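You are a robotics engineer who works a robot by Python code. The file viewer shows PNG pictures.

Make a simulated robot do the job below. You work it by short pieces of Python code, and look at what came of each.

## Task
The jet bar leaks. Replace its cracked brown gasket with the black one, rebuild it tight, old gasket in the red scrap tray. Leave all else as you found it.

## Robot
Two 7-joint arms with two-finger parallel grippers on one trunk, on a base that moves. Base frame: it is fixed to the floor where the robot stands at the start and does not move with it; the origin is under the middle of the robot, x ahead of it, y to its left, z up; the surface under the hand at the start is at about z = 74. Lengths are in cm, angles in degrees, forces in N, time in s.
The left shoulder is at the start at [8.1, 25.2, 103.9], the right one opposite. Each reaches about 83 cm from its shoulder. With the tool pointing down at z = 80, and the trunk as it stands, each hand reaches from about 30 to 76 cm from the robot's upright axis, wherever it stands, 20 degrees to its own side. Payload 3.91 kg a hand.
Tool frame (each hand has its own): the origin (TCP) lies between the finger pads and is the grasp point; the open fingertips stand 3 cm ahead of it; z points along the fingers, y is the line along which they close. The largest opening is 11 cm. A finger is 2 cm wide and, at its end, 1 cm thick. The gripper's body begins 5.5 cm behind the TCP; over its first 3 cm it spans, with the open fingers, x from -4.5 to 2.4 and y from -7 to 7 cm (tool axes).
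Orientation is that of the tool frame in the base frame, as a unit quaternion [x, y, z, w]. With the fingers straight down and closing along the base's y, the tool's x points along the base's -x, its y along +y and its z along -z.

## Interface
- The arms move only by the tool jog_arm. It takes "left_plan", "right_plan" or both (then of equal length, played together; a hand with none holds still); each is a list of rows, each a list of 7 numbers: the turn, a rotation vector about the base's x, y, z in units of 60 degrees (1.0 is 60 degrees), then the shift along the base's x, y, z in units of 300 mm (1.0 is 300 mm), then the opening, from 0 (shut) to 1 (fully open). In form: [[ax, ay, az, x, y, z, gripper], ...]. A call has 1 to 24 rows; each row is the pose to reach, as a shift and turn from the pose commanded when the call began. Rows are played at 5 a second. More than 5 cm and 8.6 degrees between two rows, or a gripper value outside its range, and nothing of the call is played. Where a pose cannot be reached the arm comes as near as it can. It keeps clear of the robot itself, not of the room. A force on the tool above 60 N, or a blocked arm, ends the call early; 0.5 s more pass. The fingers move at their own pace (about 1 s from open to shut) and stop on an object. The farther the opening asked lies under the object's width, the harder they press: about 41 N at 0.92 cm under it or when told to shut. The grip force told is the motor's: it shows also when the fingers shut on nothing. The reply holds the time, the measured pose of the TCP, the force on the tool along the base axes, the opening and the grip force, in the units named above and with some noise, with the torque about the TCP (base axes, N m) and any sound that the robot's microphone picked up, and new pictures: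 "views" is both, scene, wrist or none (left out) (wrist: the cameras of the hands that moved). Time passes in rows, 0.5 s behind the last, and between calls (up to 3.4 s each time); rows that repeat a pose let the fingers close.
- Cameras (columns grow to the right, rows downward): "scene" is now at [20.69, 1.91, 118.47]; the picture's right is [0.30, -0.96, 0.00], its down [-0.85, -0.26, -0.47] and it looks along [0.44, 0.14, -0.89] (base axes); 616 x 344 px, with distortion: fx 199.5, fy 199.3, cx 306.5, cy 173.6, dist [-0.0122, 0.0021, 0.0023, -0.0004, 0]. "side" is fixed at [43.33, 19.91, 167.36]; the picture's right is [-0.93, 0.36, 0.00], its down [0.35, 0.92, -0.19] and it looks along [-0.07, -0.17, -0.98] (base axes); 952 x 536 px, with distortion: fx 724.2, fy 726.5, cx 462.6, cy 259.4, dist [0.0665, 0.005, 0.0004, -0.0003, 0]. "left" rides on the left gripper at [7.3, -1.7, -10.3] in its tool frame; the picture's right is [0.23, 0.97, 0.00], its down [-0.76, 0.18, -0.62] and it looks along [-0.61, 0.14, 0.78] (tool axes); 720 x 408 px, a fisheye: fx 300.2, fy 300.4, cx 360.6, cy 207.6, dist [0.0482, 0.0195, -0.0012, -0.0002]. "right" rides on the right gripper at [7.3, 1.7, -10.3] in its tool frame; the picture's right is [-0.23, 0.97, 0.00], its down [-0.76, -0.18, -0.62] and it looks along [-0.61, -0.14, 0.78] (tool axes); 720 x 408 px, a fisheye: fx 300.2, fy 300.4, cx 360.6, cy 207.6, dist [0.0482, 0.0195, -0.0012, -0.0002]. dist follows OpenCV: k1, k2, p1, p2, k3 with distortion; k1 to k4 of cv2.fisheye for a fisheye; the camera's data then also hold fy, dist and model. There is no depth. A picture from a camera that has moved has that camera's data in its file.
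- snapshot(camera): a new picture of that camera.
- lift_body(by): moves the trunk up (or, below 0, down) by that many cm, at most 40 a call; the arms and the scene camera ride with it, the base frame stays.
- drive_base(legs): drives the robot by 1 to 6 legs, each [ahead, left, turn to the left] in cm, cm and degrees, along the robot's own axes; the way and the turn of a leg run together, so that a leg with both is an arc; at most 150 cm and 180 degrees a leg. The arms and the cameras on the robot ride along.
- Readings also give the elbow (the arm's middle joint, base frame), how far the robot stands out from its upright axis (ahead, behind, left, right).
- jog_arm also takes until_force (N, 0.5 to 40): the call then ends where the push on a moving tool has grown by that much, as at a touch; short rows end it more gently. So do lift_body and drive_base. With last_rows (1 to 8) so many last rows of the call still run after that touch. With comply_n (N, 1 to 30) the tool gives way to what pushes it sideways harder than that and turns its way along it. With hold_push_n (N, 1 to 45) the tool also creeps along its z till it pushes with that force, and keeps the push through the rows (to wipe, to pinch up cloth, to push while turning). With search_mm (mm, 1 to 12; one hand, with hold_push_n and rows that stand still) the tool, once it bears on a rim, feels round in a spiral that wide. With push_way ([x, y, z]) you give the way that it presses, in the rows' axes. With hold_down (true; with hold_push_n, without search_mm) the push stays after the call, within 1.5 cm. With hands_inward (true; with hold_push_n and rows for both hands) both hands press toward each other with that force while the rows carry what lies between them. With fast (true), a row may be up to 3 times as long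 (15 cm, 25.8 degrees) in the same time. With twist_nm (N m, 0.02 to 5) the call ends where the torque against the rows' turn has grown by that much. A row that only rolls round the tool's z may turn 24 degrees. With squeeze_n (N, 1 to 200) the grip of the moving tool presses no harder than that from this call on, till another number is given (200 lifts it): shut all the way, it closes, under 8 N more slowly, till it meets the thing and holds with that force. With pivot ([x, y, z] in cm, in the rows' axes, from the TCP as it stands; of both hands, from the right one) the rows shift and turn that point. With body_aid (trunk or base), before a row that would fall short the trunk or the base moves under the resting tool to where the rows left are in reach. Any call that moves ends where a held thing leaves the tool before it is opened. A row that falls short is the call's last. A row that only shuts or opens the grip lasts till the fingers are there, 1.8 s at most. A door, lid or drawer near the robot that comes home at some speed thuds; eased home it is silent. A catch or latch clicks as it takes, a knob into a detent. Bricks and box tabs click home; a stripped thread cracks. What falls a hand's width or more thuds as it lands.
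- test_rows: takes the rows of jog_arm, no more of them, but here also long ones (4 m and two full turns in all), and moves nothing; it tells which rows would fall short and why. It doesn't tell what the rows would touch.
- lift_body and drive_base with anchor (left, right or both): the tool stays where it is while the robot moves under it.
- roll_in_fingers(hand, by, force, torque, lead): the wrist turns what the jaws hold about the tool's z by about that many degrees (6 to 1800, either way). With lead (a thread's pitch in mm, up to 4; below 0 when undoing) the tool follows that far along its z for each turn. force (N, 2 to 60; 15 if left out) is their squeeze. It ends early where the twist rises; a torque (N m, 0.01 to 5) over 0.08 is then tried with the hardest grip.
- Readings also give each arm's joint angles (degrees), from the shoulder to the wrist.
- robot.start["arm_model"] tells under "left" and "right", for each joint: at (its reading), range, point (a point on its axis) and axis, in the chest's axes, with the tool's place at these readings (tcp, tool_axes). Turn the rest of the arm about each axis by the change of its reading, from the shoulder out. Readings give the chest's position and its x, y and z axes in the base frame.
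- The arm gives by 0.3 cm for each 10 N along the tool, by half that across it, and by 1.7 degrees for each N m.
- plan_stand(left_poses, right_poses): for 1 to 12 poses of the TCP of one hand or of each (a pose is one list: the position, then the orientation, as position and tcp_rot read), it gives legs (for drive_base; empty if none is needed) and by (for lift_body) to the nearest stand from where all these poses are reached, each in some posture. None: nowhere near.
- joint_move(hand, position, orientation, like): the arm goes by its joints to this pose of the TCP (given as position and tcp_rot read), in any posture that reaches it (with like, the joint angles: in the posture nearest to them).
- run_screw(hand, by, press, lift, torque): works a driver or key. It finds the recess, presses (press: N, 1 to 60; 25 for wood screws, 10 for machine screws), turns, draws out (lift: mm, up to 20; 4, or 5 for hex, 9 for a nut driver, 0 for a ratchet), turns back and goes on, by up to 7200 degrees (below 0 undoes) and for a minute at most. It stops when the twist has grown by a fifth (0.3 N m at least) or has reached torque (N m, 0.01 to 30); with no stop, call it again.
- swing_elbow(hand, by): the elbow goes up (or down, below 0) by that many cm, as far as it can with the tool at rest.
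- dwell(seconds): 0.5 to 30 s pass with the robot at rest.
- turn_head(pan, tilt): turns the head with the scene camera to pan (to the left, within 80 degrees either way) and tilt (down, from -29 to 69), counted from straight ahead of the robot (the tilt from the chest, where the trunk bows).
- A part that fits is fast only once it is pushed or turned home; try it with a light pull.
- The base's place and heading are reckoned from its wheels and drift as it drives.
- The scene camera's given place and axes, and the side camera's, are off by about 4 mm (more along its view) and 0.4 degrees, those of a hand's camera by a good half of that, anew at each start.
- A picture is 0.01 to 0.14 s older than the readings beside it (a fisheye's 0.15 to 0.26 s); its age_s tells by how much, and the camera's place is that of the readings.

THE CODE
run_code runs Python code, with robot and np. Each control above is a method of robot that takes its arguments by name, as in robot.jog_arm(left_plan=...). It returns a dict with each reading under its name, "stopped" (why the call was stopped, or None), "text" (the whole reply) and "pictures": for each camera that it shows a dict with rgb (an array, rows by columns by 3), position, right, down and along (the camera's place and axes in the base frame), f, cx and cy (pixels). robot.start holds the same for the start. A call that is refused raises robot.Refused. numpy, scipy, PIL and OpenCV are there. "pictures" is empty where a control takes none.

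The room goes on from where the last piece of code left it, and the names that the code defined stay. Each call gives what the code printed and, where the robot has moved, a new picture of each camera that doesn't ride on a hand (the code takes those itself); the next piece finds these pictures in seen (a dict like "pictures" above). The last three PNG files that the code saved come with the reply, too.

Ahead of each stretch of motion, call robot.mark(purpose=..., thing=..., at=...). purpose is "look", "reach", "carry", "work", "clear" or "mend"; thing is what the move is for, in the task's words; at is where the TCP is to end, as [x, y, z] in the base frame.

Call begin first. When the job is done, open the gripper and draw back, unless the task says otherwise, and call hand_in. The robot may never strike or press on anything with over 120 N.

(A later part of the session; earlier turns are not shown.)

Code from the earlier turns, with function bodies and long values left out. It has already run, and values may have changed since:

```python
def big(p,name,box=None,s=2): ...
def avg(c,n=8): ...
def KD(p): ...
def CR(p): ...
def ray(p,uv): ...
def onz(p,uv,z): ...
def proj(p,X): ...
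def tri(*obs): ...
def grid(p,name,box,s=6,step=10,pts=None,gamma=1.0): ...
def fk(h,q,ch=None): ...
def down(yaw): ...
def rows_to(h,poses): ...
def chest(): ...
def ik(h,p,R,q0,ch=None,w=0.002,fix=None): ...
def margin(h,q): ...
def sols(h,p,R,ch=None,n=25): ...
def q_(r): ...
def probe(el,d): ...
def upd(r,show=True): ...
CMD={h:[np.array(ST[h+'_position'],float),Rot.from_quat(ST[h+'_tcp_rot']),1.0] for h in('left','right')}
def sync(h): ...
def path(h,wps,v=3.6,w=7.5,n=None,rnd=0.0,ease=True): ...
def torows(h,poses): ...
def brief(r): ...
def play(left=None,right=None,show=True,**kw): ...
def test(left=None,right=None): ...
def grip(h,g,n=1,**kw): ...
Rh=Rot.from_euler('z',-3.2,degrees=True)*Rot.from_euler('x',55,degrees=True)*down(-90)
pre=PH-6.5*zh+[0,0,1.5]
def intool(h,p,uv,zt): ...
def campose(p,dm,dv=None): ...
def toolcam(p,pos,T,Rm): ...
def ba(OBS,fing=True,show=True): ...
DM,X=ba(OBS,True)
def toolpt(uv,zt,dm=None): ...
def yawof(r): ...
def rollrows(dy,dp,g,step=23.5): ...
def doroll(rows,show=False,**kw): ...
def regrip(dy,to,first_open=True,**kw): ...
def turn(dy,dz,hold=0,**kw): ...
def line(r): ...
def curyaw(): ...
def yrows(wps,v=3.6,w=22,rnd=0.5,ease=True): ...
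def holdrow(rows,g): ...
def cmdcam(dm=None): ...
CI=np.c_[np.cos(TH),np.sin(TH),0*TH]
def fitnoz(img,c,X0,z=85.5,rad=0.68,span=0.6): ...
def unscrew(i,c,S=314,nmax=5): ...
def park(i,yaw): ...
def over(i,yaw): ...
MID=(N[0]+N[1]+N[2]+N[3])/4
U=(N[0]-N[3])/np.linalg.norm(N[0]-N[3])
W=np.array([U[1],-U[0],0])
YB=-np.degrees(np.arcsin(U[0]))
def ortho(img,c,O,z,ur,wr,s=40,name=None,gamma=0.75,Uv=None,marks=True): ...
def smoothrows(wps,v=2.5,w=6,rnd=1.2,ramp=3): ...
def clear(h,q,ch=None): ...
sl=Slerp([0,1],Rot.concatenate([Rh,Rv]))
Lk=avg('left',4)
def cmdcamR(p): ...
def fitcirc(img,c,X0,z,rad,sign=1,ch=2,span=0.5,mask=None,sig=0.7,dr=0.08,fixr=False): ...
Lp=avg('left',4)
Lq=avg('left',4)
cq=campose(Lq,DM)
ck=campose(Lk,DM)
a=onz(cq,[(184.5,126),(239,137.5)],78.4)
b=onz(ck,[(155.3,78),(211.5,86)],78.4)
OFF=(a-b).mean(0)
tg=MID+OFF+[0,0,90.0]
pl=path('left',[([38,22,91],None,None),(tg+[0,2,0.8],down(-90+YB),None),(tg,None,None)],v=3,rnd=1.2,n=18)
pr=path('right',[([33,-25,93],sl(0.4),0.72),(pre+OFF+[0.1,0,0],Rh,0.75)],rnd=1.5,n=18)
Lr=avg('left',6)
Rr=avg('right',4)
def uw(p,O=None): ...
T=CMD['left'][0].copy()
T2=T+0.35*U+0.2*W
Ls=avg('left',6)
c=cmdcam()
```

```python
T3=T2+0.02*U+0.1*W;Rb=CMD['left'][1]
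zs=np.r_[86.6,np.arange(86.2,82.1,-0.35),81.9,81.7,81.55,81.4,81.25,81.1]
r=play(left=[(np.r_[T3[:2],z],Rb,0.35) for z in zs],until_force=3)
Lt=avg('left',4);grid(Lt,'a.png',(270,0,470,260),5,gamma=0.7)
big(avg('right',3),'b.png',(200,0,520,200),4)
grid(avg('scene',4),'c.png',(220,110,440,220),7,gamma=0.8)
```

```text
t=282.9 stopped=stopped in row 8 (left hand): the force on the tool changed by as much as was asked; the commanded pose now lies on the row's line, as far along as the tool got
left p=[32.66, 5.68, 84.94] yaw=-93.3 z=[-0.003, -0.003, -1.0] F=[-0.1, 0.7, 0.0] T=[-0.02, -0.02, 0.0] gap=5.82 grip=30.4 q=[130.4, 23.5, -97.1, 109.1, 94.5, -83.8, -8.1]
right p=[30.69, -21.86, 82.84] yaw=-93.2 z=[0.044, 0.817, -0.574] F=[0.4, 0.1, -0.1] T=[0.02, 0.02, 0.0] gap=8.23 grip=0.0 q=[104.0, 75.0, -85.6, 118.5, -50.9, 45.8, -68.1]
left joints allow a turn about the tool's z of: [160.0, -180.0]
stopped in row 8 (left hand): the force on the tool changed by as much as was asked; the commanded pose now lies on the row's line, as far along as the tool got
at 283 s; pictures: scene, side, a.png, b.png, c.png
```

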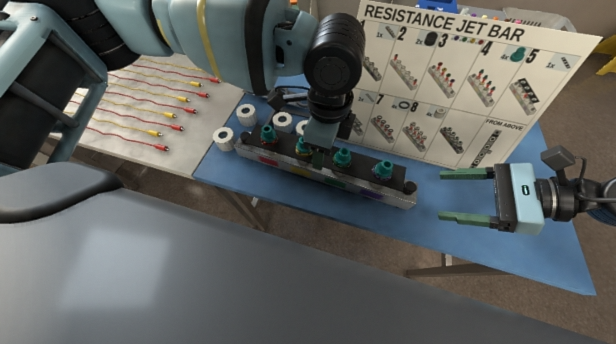

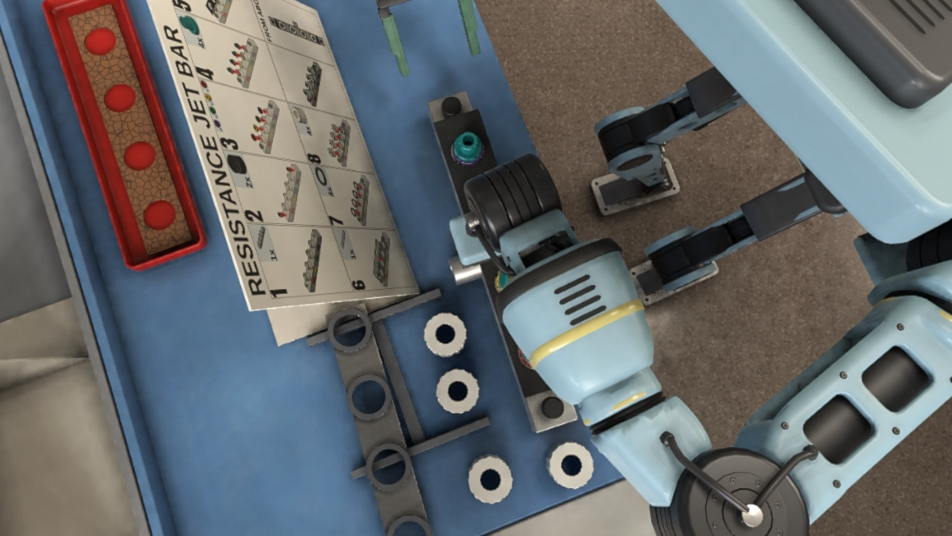

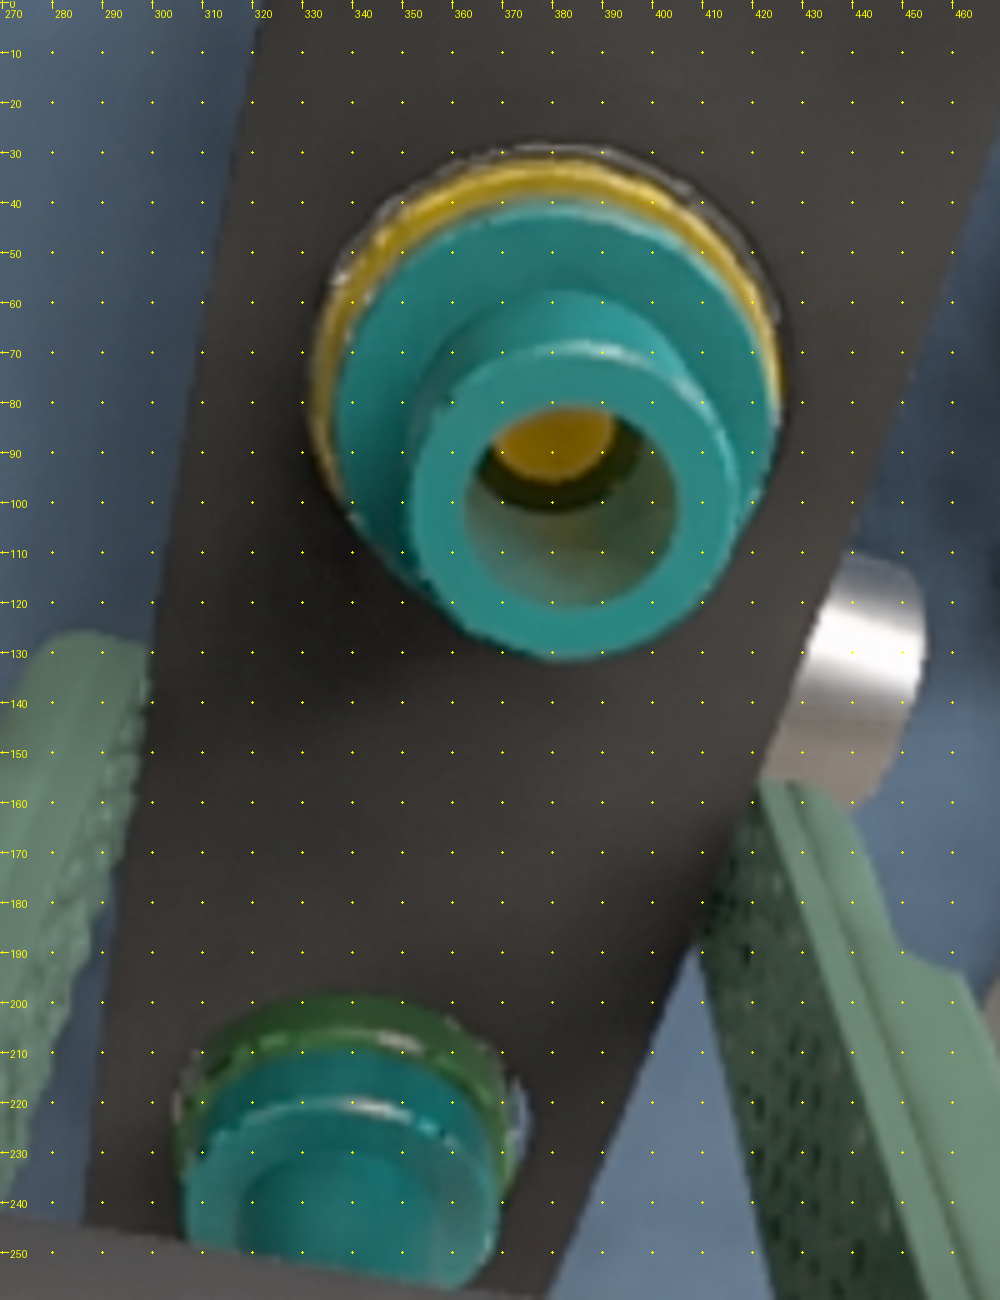

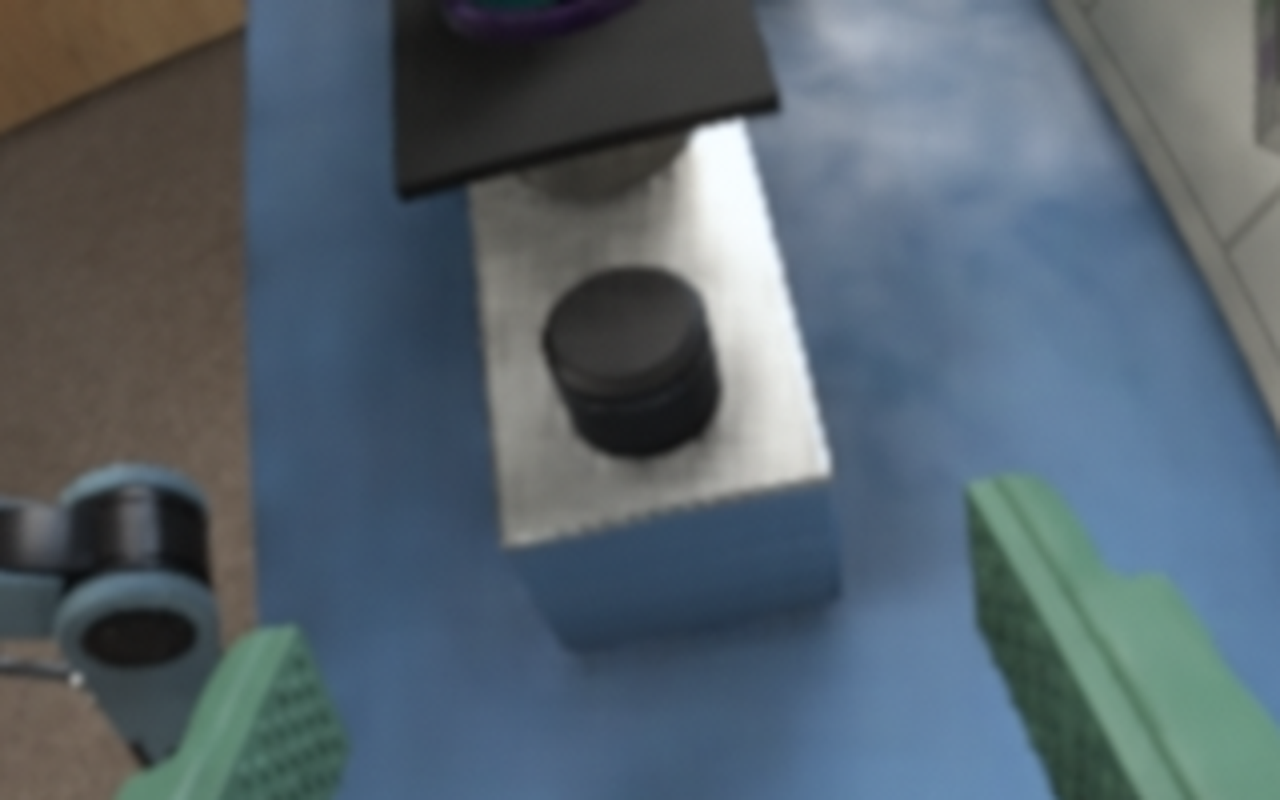

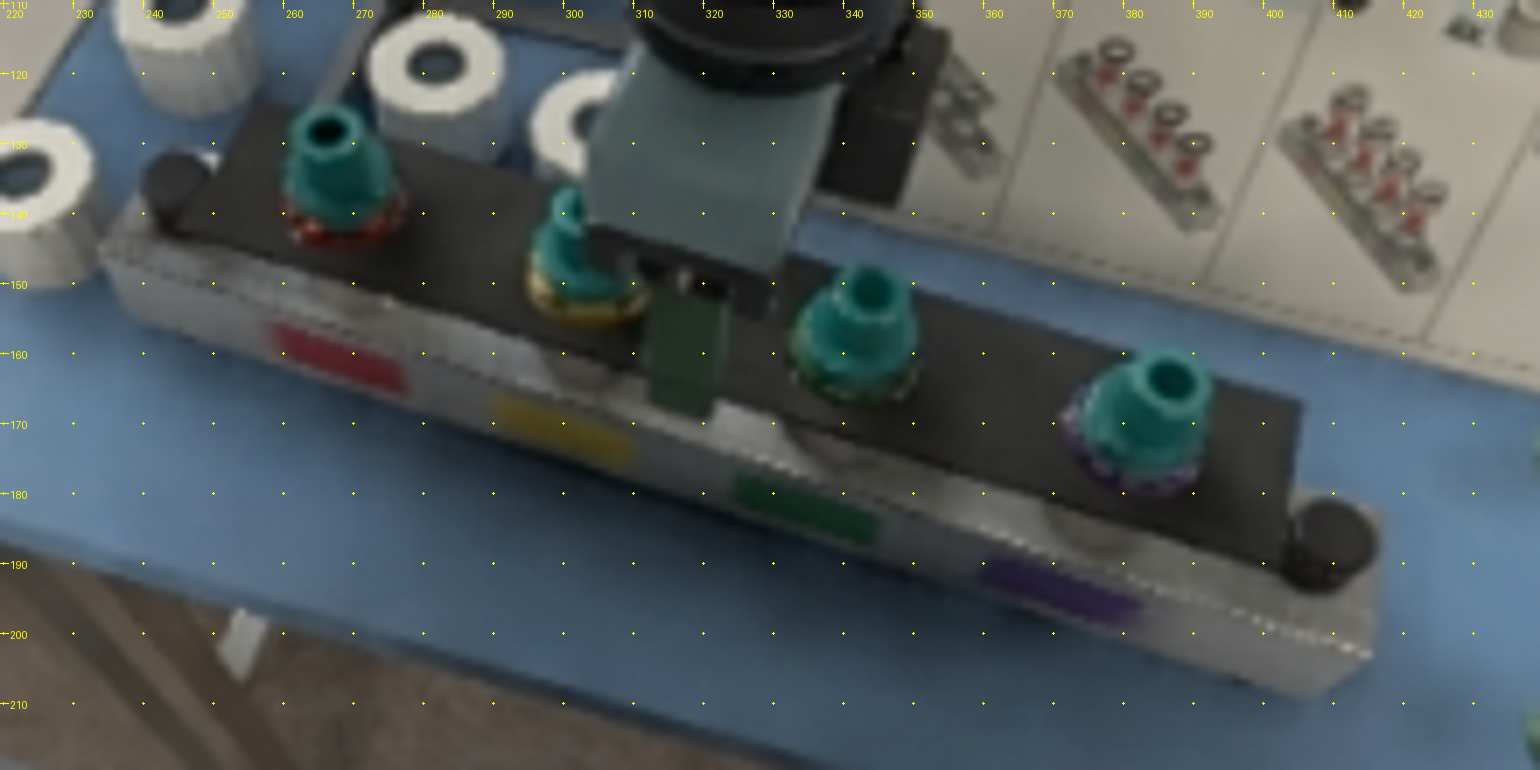

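```python
CMD['left'][0][:2]=T3[:2];CMD['left'][1]=Rb
c=cmdcam();T=CMD['left'][0];print(T,campose(Lt,DM)['position'],c['position'])
Lt=avg('left',8)
for z in(85.4,85.6):
    f=fitcirc(Lt['rgb'],c,T+4.3*U,z,0.68,1,ch=2,span=0.25);print(z,uw(f),f[3:])
    f=fitcirc(Lt['rgb'],c,T+4.3*U,z,1.07,0,ch=1,span=0.25);print(z,uw(f),f[3:])
ortho(Lt['rgb'],c,T,T[2]-2.72,(-7,7),(-3.5,3.5),120,'a.png',gamma=0.55);
ortho(Lt['rgb'],c,T,83.2,(-7,7),(-3.5,3.5),120,'b.png',gamma=0.6);
grid(avg('side',8),'c.png',(440,115,500,180),18,gamma=0.6)
```

```text
[32.7   5.65 84.94] [31.48 12.89 95.04] [31.56 12.87 95.2 ]
85.4 [4.19 0.  ] [0.71 0.84]
85.4 [ 4.14 -0.03] [1.09 0.74]
85.6 [ 4.25 -0.03] [0.7  0.84]
85.6 [ 4.2  -0.06] [1.06 0.74]
at 283 s; pictures: a.png, b.png, c.png
```

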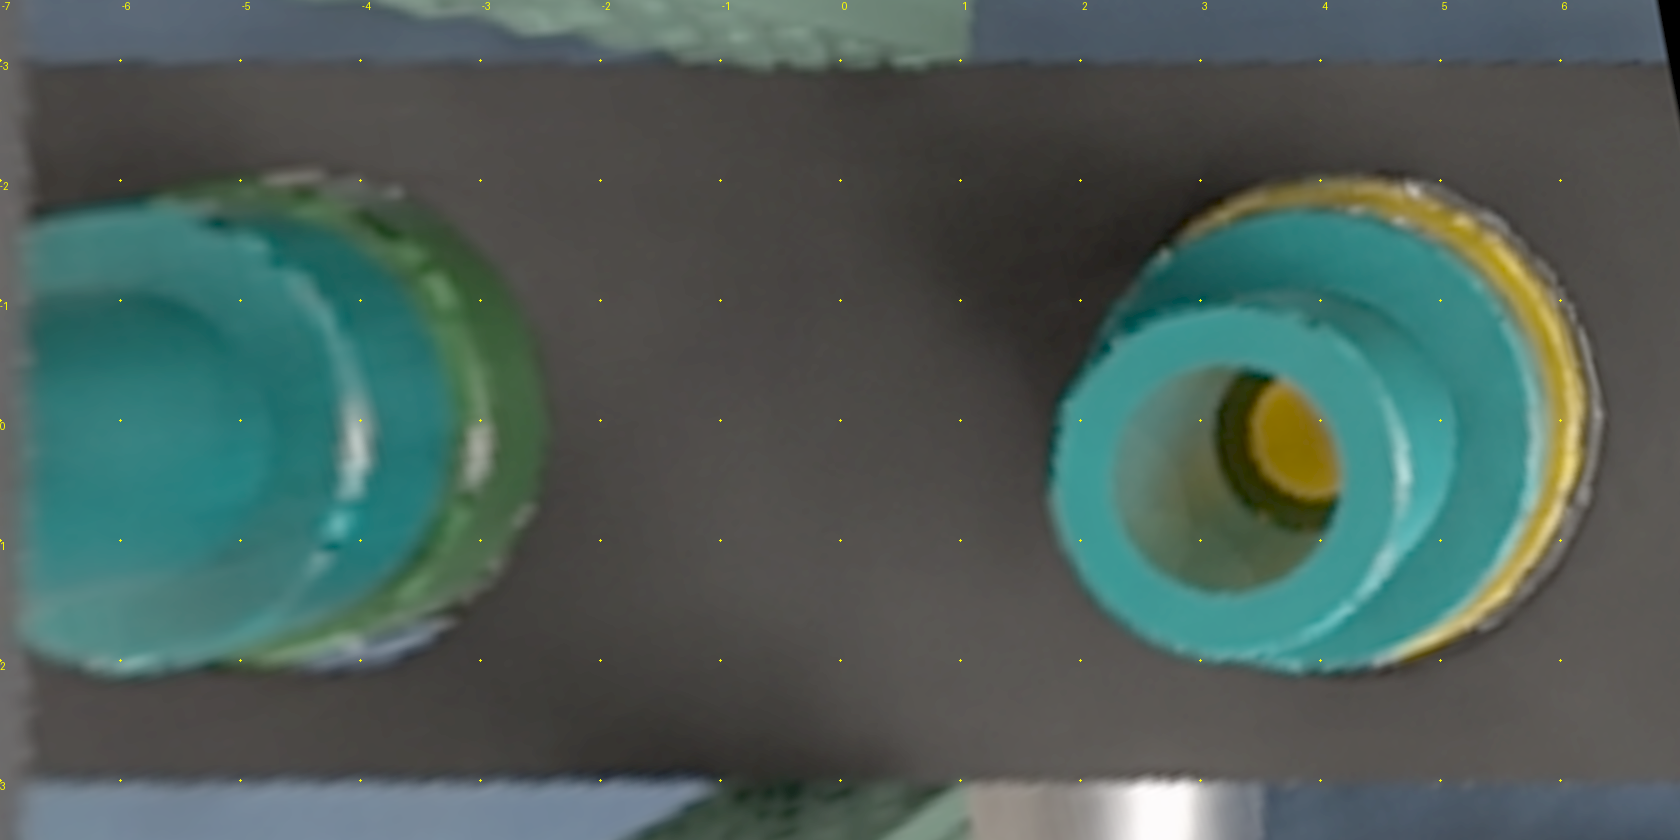

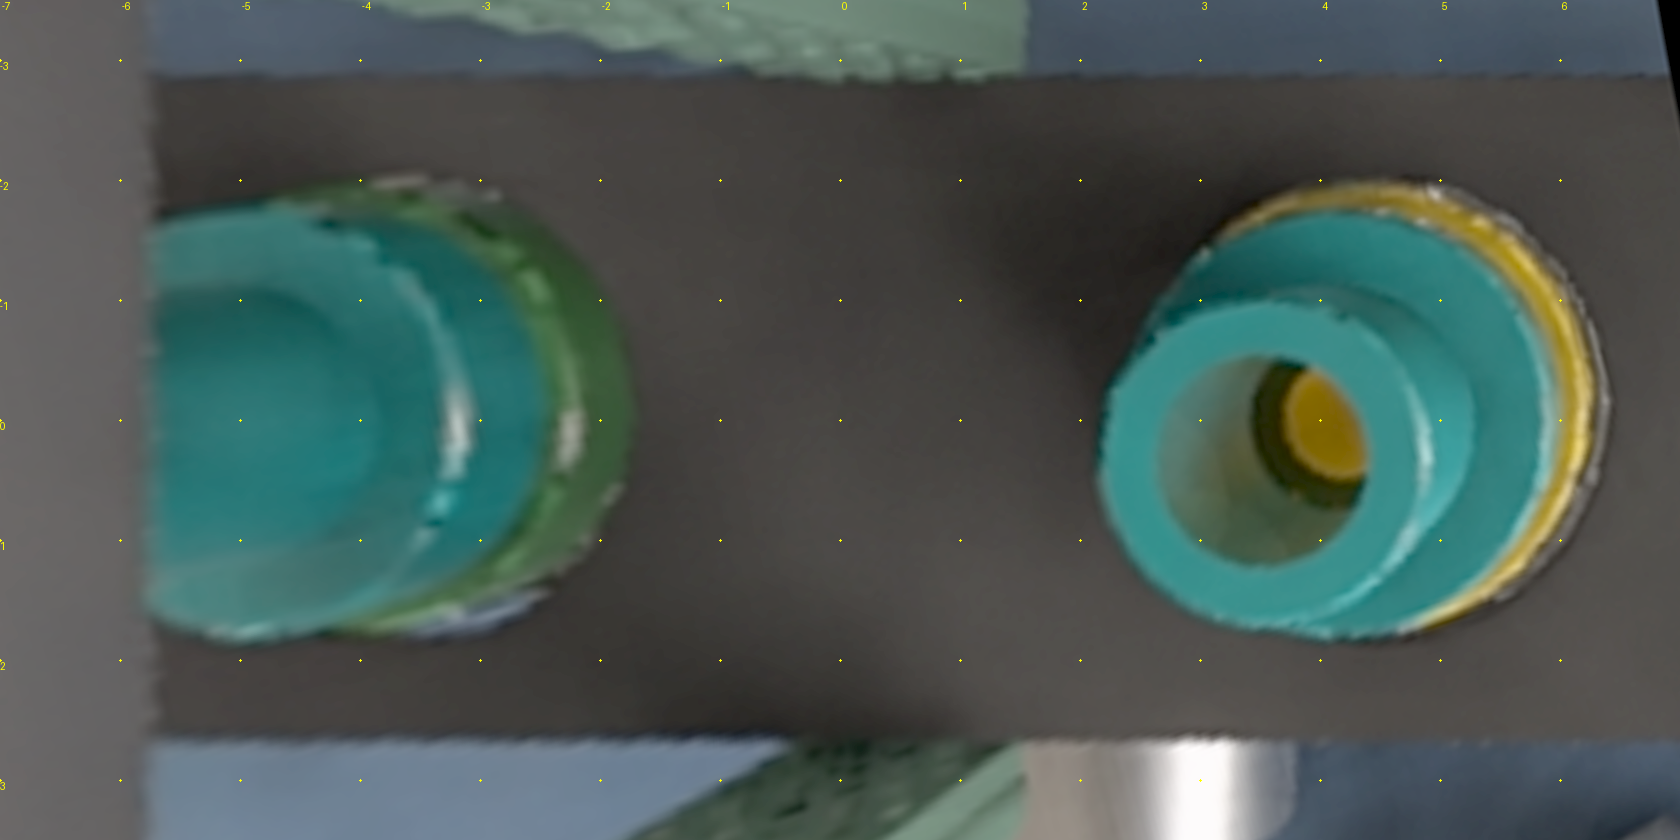

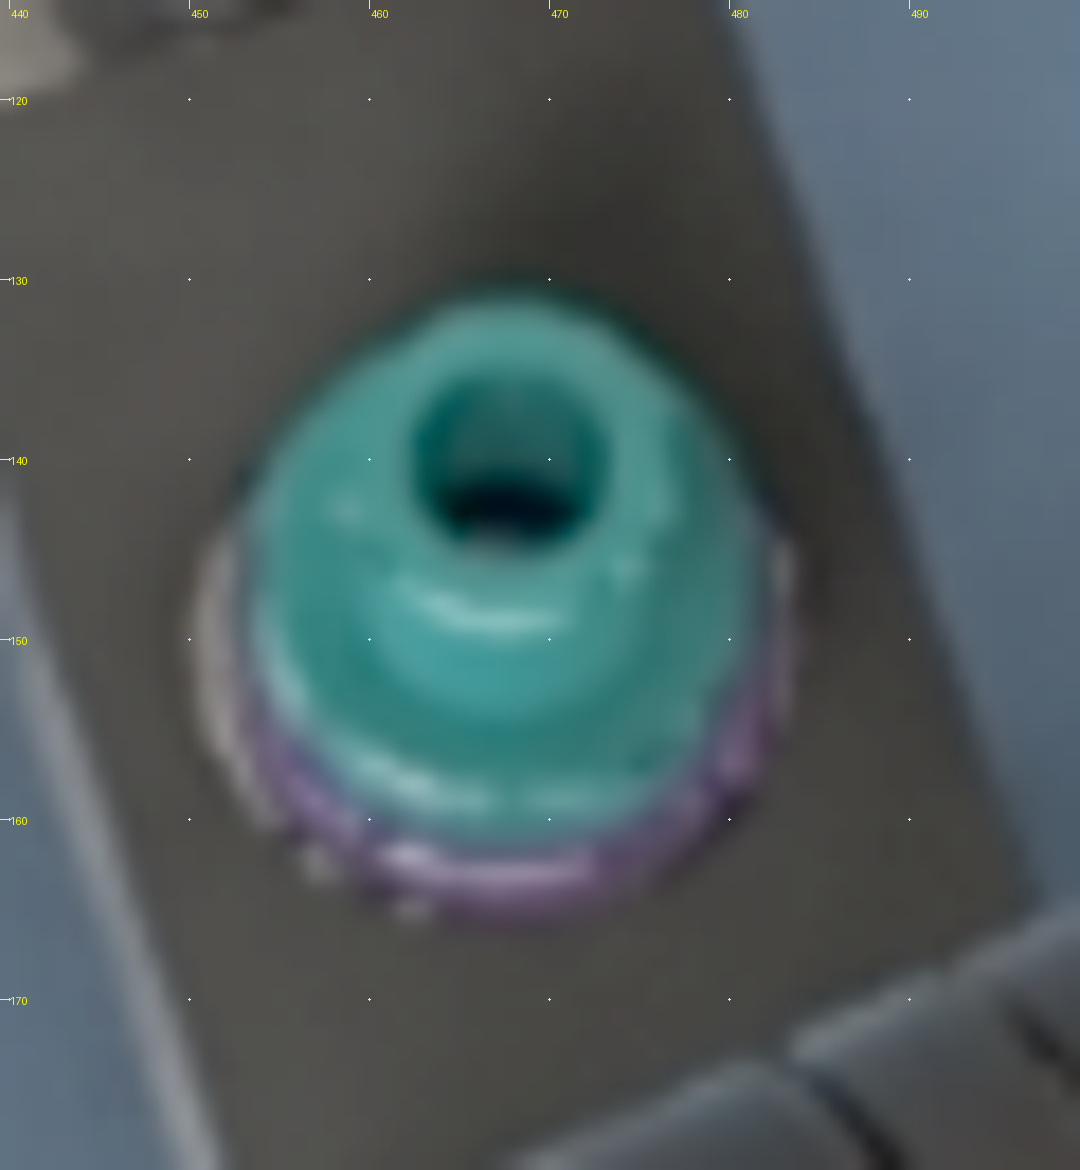

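```python
T4=CMD['left'][0]-0.05*U-0.045*W;Rb=down(-90+YB-0.22)
zs=np.r_[85.0,84.85,84.7,84.5,np.arange(84.2,82.1,-0.35),81.9,81.7,81.55,81.4,81.25,81.1]
r=play(left=[(np.r_[T4[:2],z],Rb,0.35) for z in zs],until_force=3)
Lt=avg('left',4);grid(Lt,'a.png',(270,0,470,260),5,gamma=0.7)
big(avg('right',3),'b.png',(200,0,520,200),4)
grid(avg('scene',4),'c.png',(220,110,440,220),7,gamma=0.8)
```

```text
t=286.6 stopped=stopped in row 16 (left hand): the force on the tool changed by as much as was asked; the commanded pose now lies on the row's line, as far along as the tool got
left p=[32.7, 5.62, 81.59] yaw=-93.6 z=[-0.003, 0.003, -1.0] F=[0.3, -1.0, 1.3] T=[0.11, 0.02, -0.02] gap=5.82 grip=30.4 q=[127.0, 23.1, -99.1, 108.8, 90.5, -81.7, -8.0]
right p=[30.68, -21.86, 82.85] yaw=-93.2 z=[0.044, 0.817, -0.574] F=[1.2, 0.4, 0.4] T=[0.01, 0.02, -0.03] gap=8.23 grip=0.0 q=[104.0, 75.0, -85.6, 118.5, -50.9, 45.8, -68.1]
left joints allow a turn about the tool's z of: [160.0, -180.0]
stopped in row 16 (left hand): the force on the tool changed by as much as was asked; the commanded pose now lies on the row's line, as far along as the tool got
at 287 s; pictures: scene, side, a.png, b.png, c.png
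```

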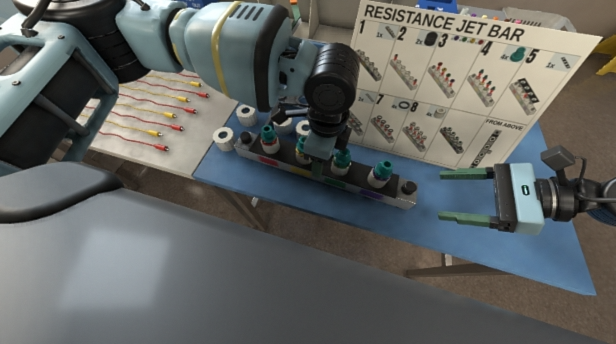

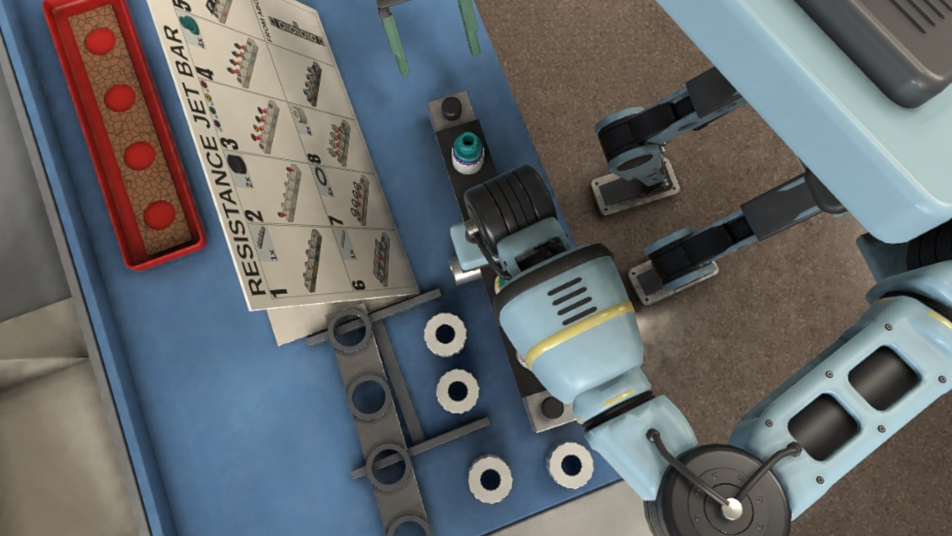

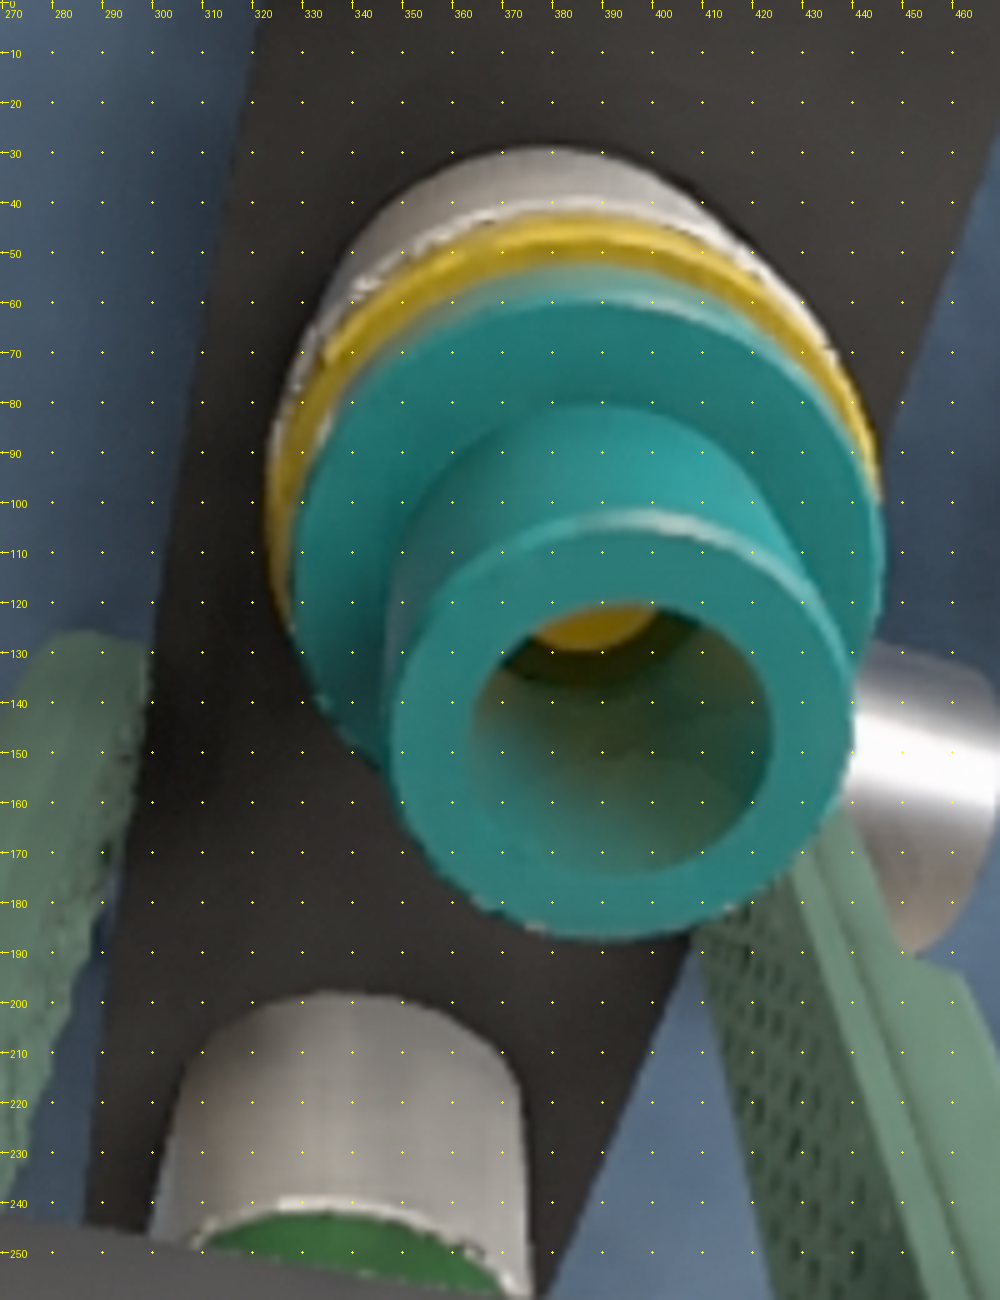

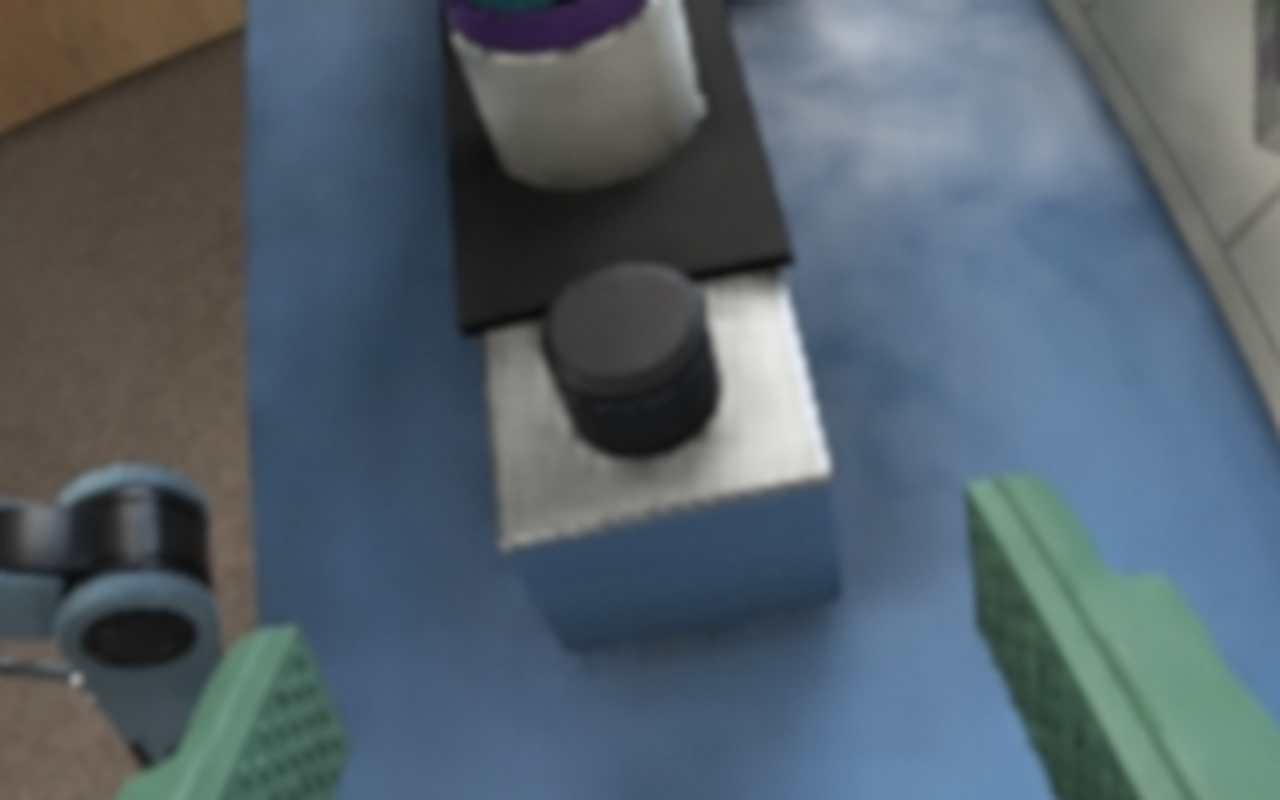

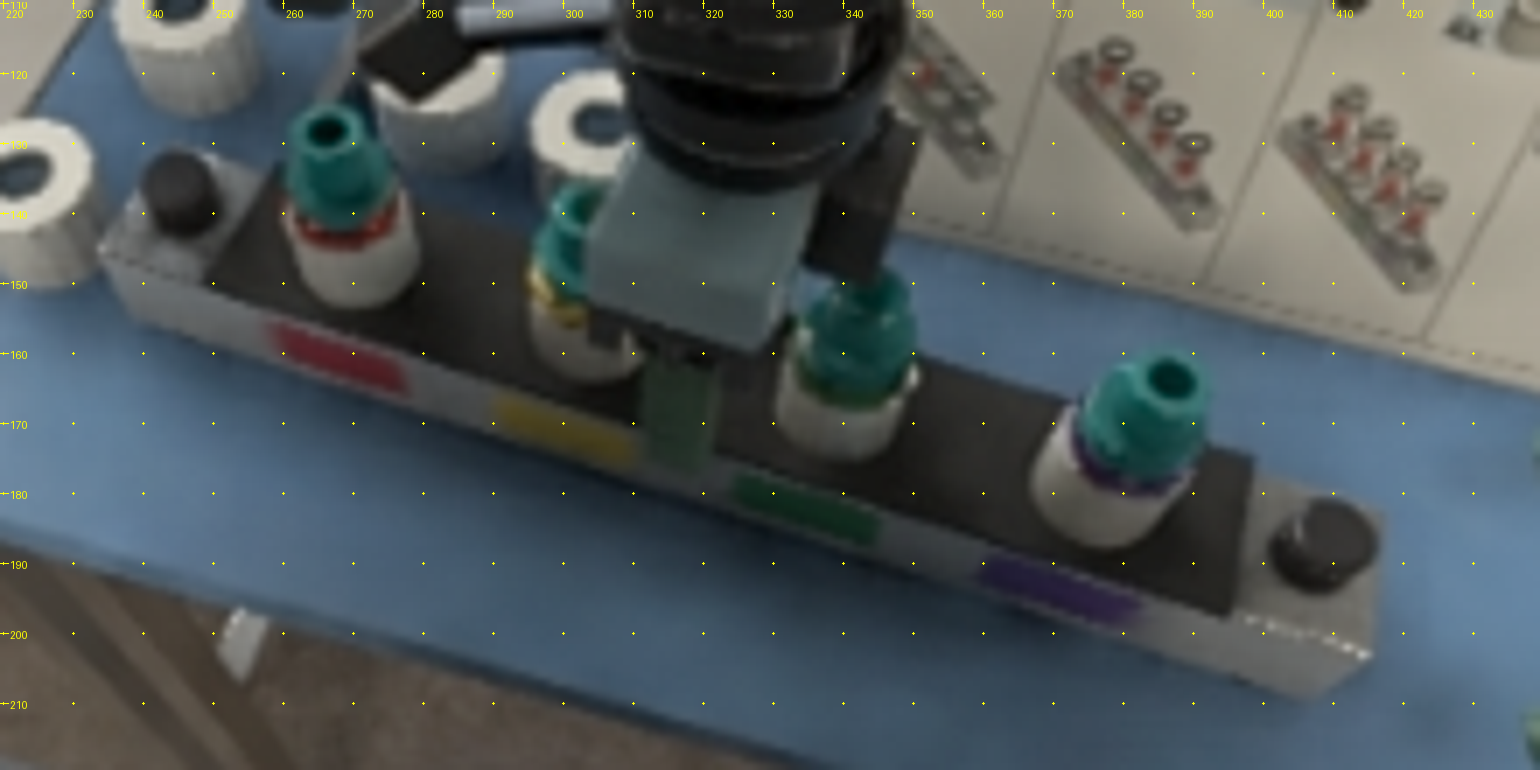

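```python
GASK_REF=(T4.copy(),Rb,Lt);CMD['left'][0][:2]=T4[:2];CMD['left'][1]=Rb
OFF=np.r_[(T4-0.05*U)[:2]-MID[:2],0];print(OFF)
robot.mark(purpose='clear',thing='new black gasket',at=[32.7,5.6,90])
r=grip('left',0.62,show=False)
PR=np.array([54.28,20.0,0])+OFF
robot.mark(purpose='reach',thing='clamp plate with its four rings',at=list(PR+[0,0,78.4]))
p=CMD['left'][0].copy()
pl=path('left',[([p[0],p[1],90.5],None,0.64),([44,16,90],None,None),(PR+[0,0,84],down(-90+YB),0.62)],v=3.4,rnd=1.0)
test(left=pl);r=play(left=pl)
Lu=avg('left',6);c=cmdcam();T=CMD['left'][0]
ortho(Lu['rgb'],c,T,76.6,(-18,9),(-4,4),60,'a.png',gamma=0.7);big(Lu,'b.png')
grid(avg('side',6),'c.png',(410,80,600,440),4,gamma=0.7)
```

```text
[0.07 0.37 0.  ]
every row is in reach
t=290.1 stopped=None
left p=[54.31, 20.34, 84.15] yaw=-93.8 z=[-0.007, -0.001, -1.0] F=[0.1, 0.6, -0.8] T=[0.0, 0.01, -0.03] gap=6.8 grip=0.1 q=[125.7, 22.5, -95.7, 57.1, 94.6, -87.2, -59.2]
right p=[30.68, -21.86, 82.85] yaw=-93.2 z=[0.044, 0.817, -0.574] F=[-0.1, 0.0, 0.2] T=[-0.02, 0.03, 0.01] gap=8.23 grip=0.1 q=[103.9, 74.9, -85.7, 118.5, -50.9, 45.8, -68.2]
left joints allow a turn about the tool's z of: [110.0, -230.0]
at 290 s; pictures: scene, side, a.png, b.png, c.png
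```

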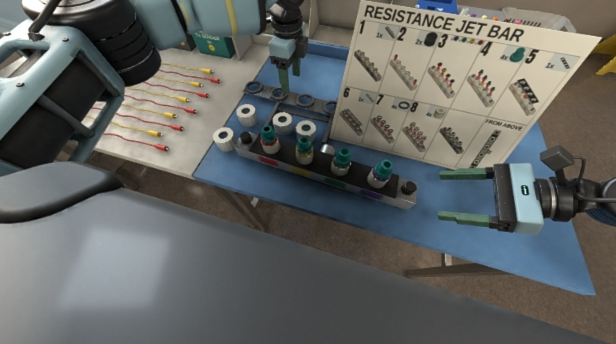

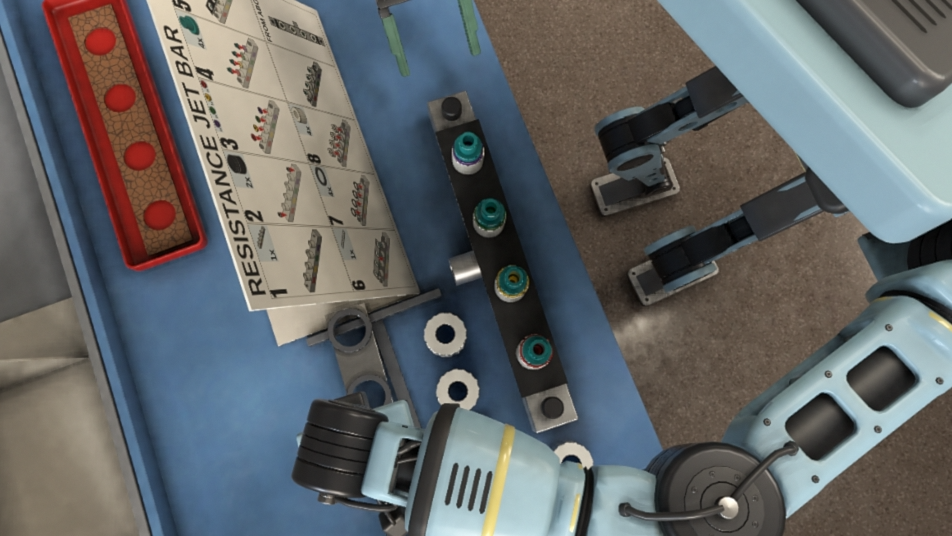

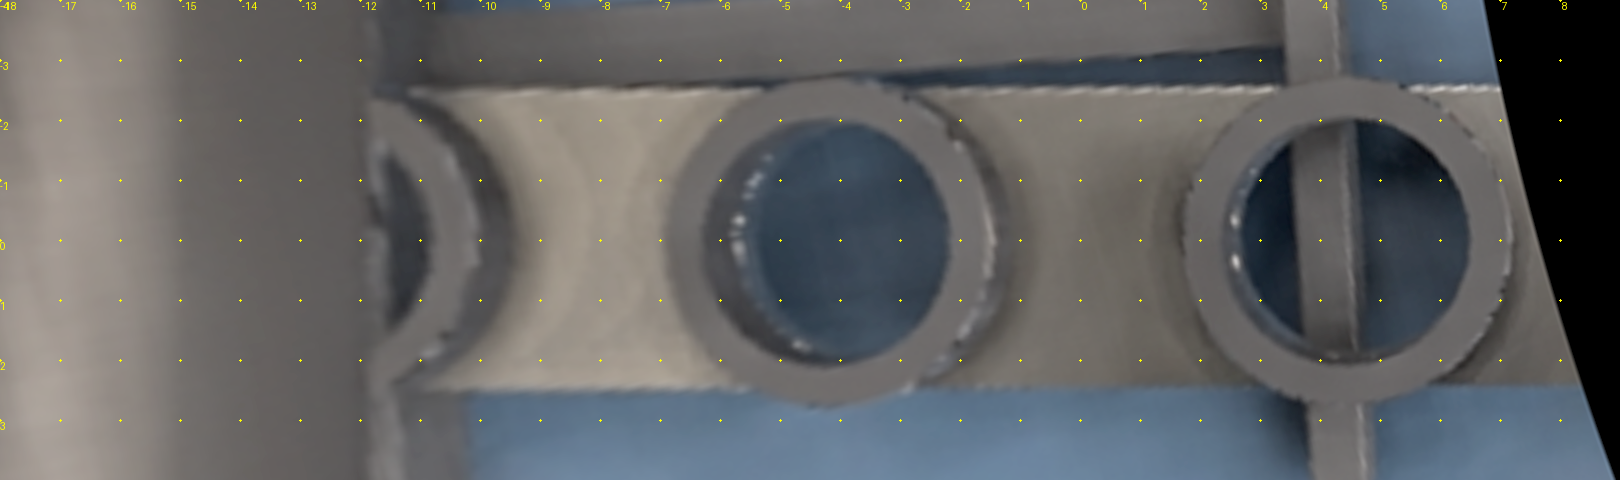

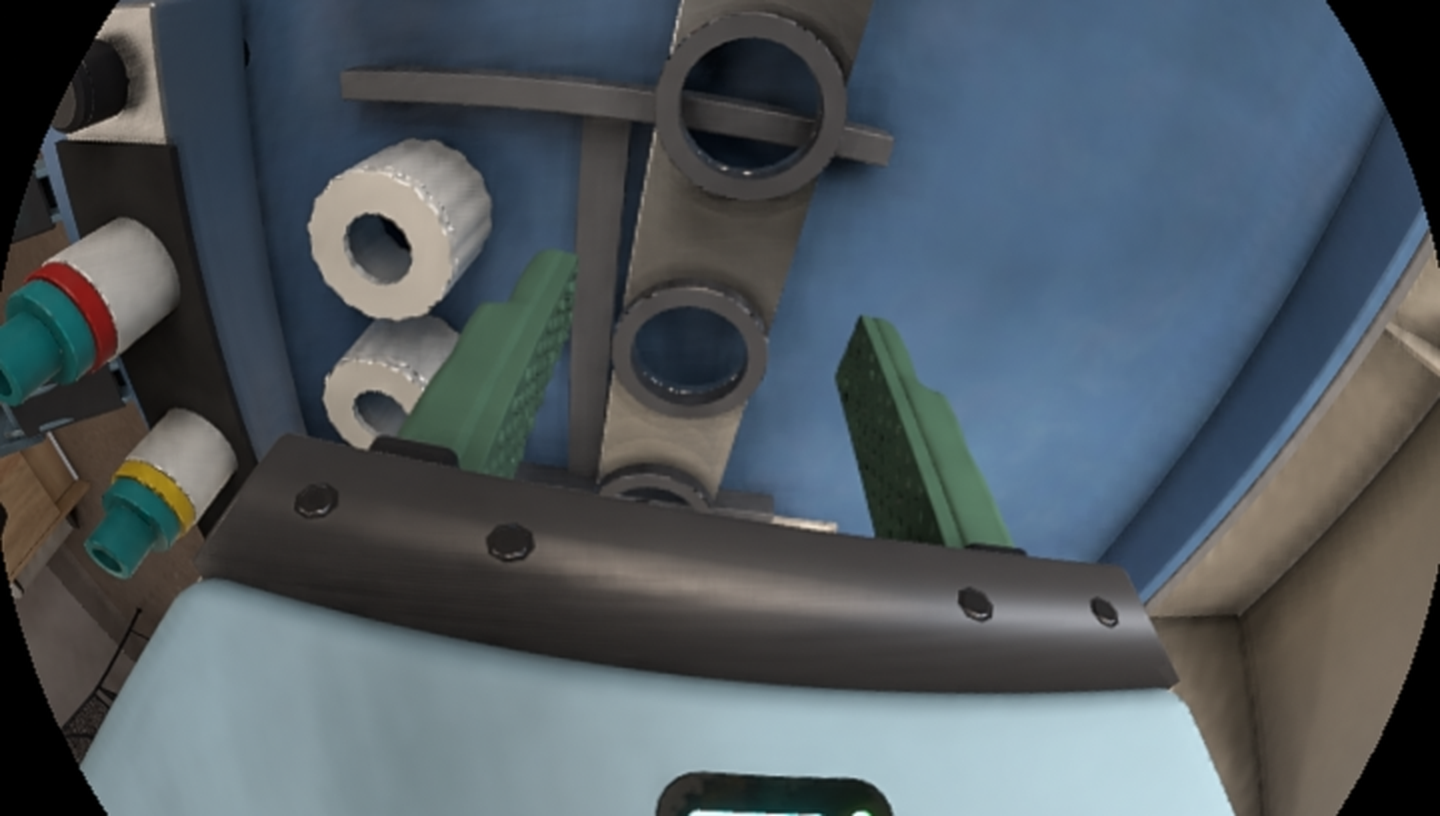

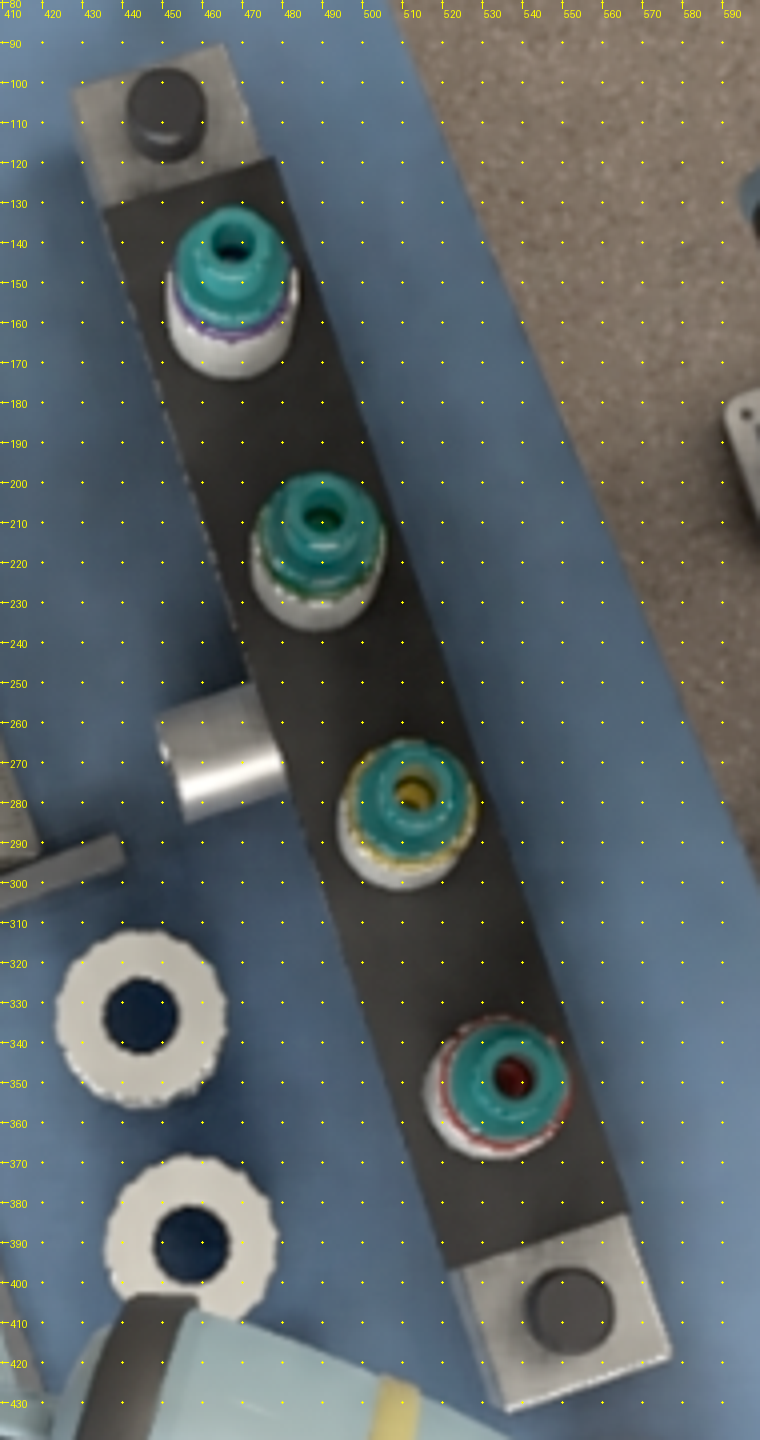

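```python
g=T+0.13*U;g[2]=78.35;Rp=down(-90+YB+0.3)
r=play(left=path('left',[(g,Rp,0.53)],v=2.0),show=False);line(r)
Lv=avg('left',4);c=cmdcam()
ortho(Lv['rgb'],c,g,76.5,(-7,7),(-3.5,3.5),110,'a.png',gamma=0.7);
```

```text
t 291.6 p [54.33, 20.51, 78.34] yaw -93 F [0.0, -0.4, 0.0] T [0.01, -0.04, -0.02] gap 5.8 q [120.1, 22.0, -95.8, 55.5, 91.6, -82.6, -59.0] RF [0.1, 0.0, -0.4] None []
at 292 s; pictures: scene, side, a.png
```

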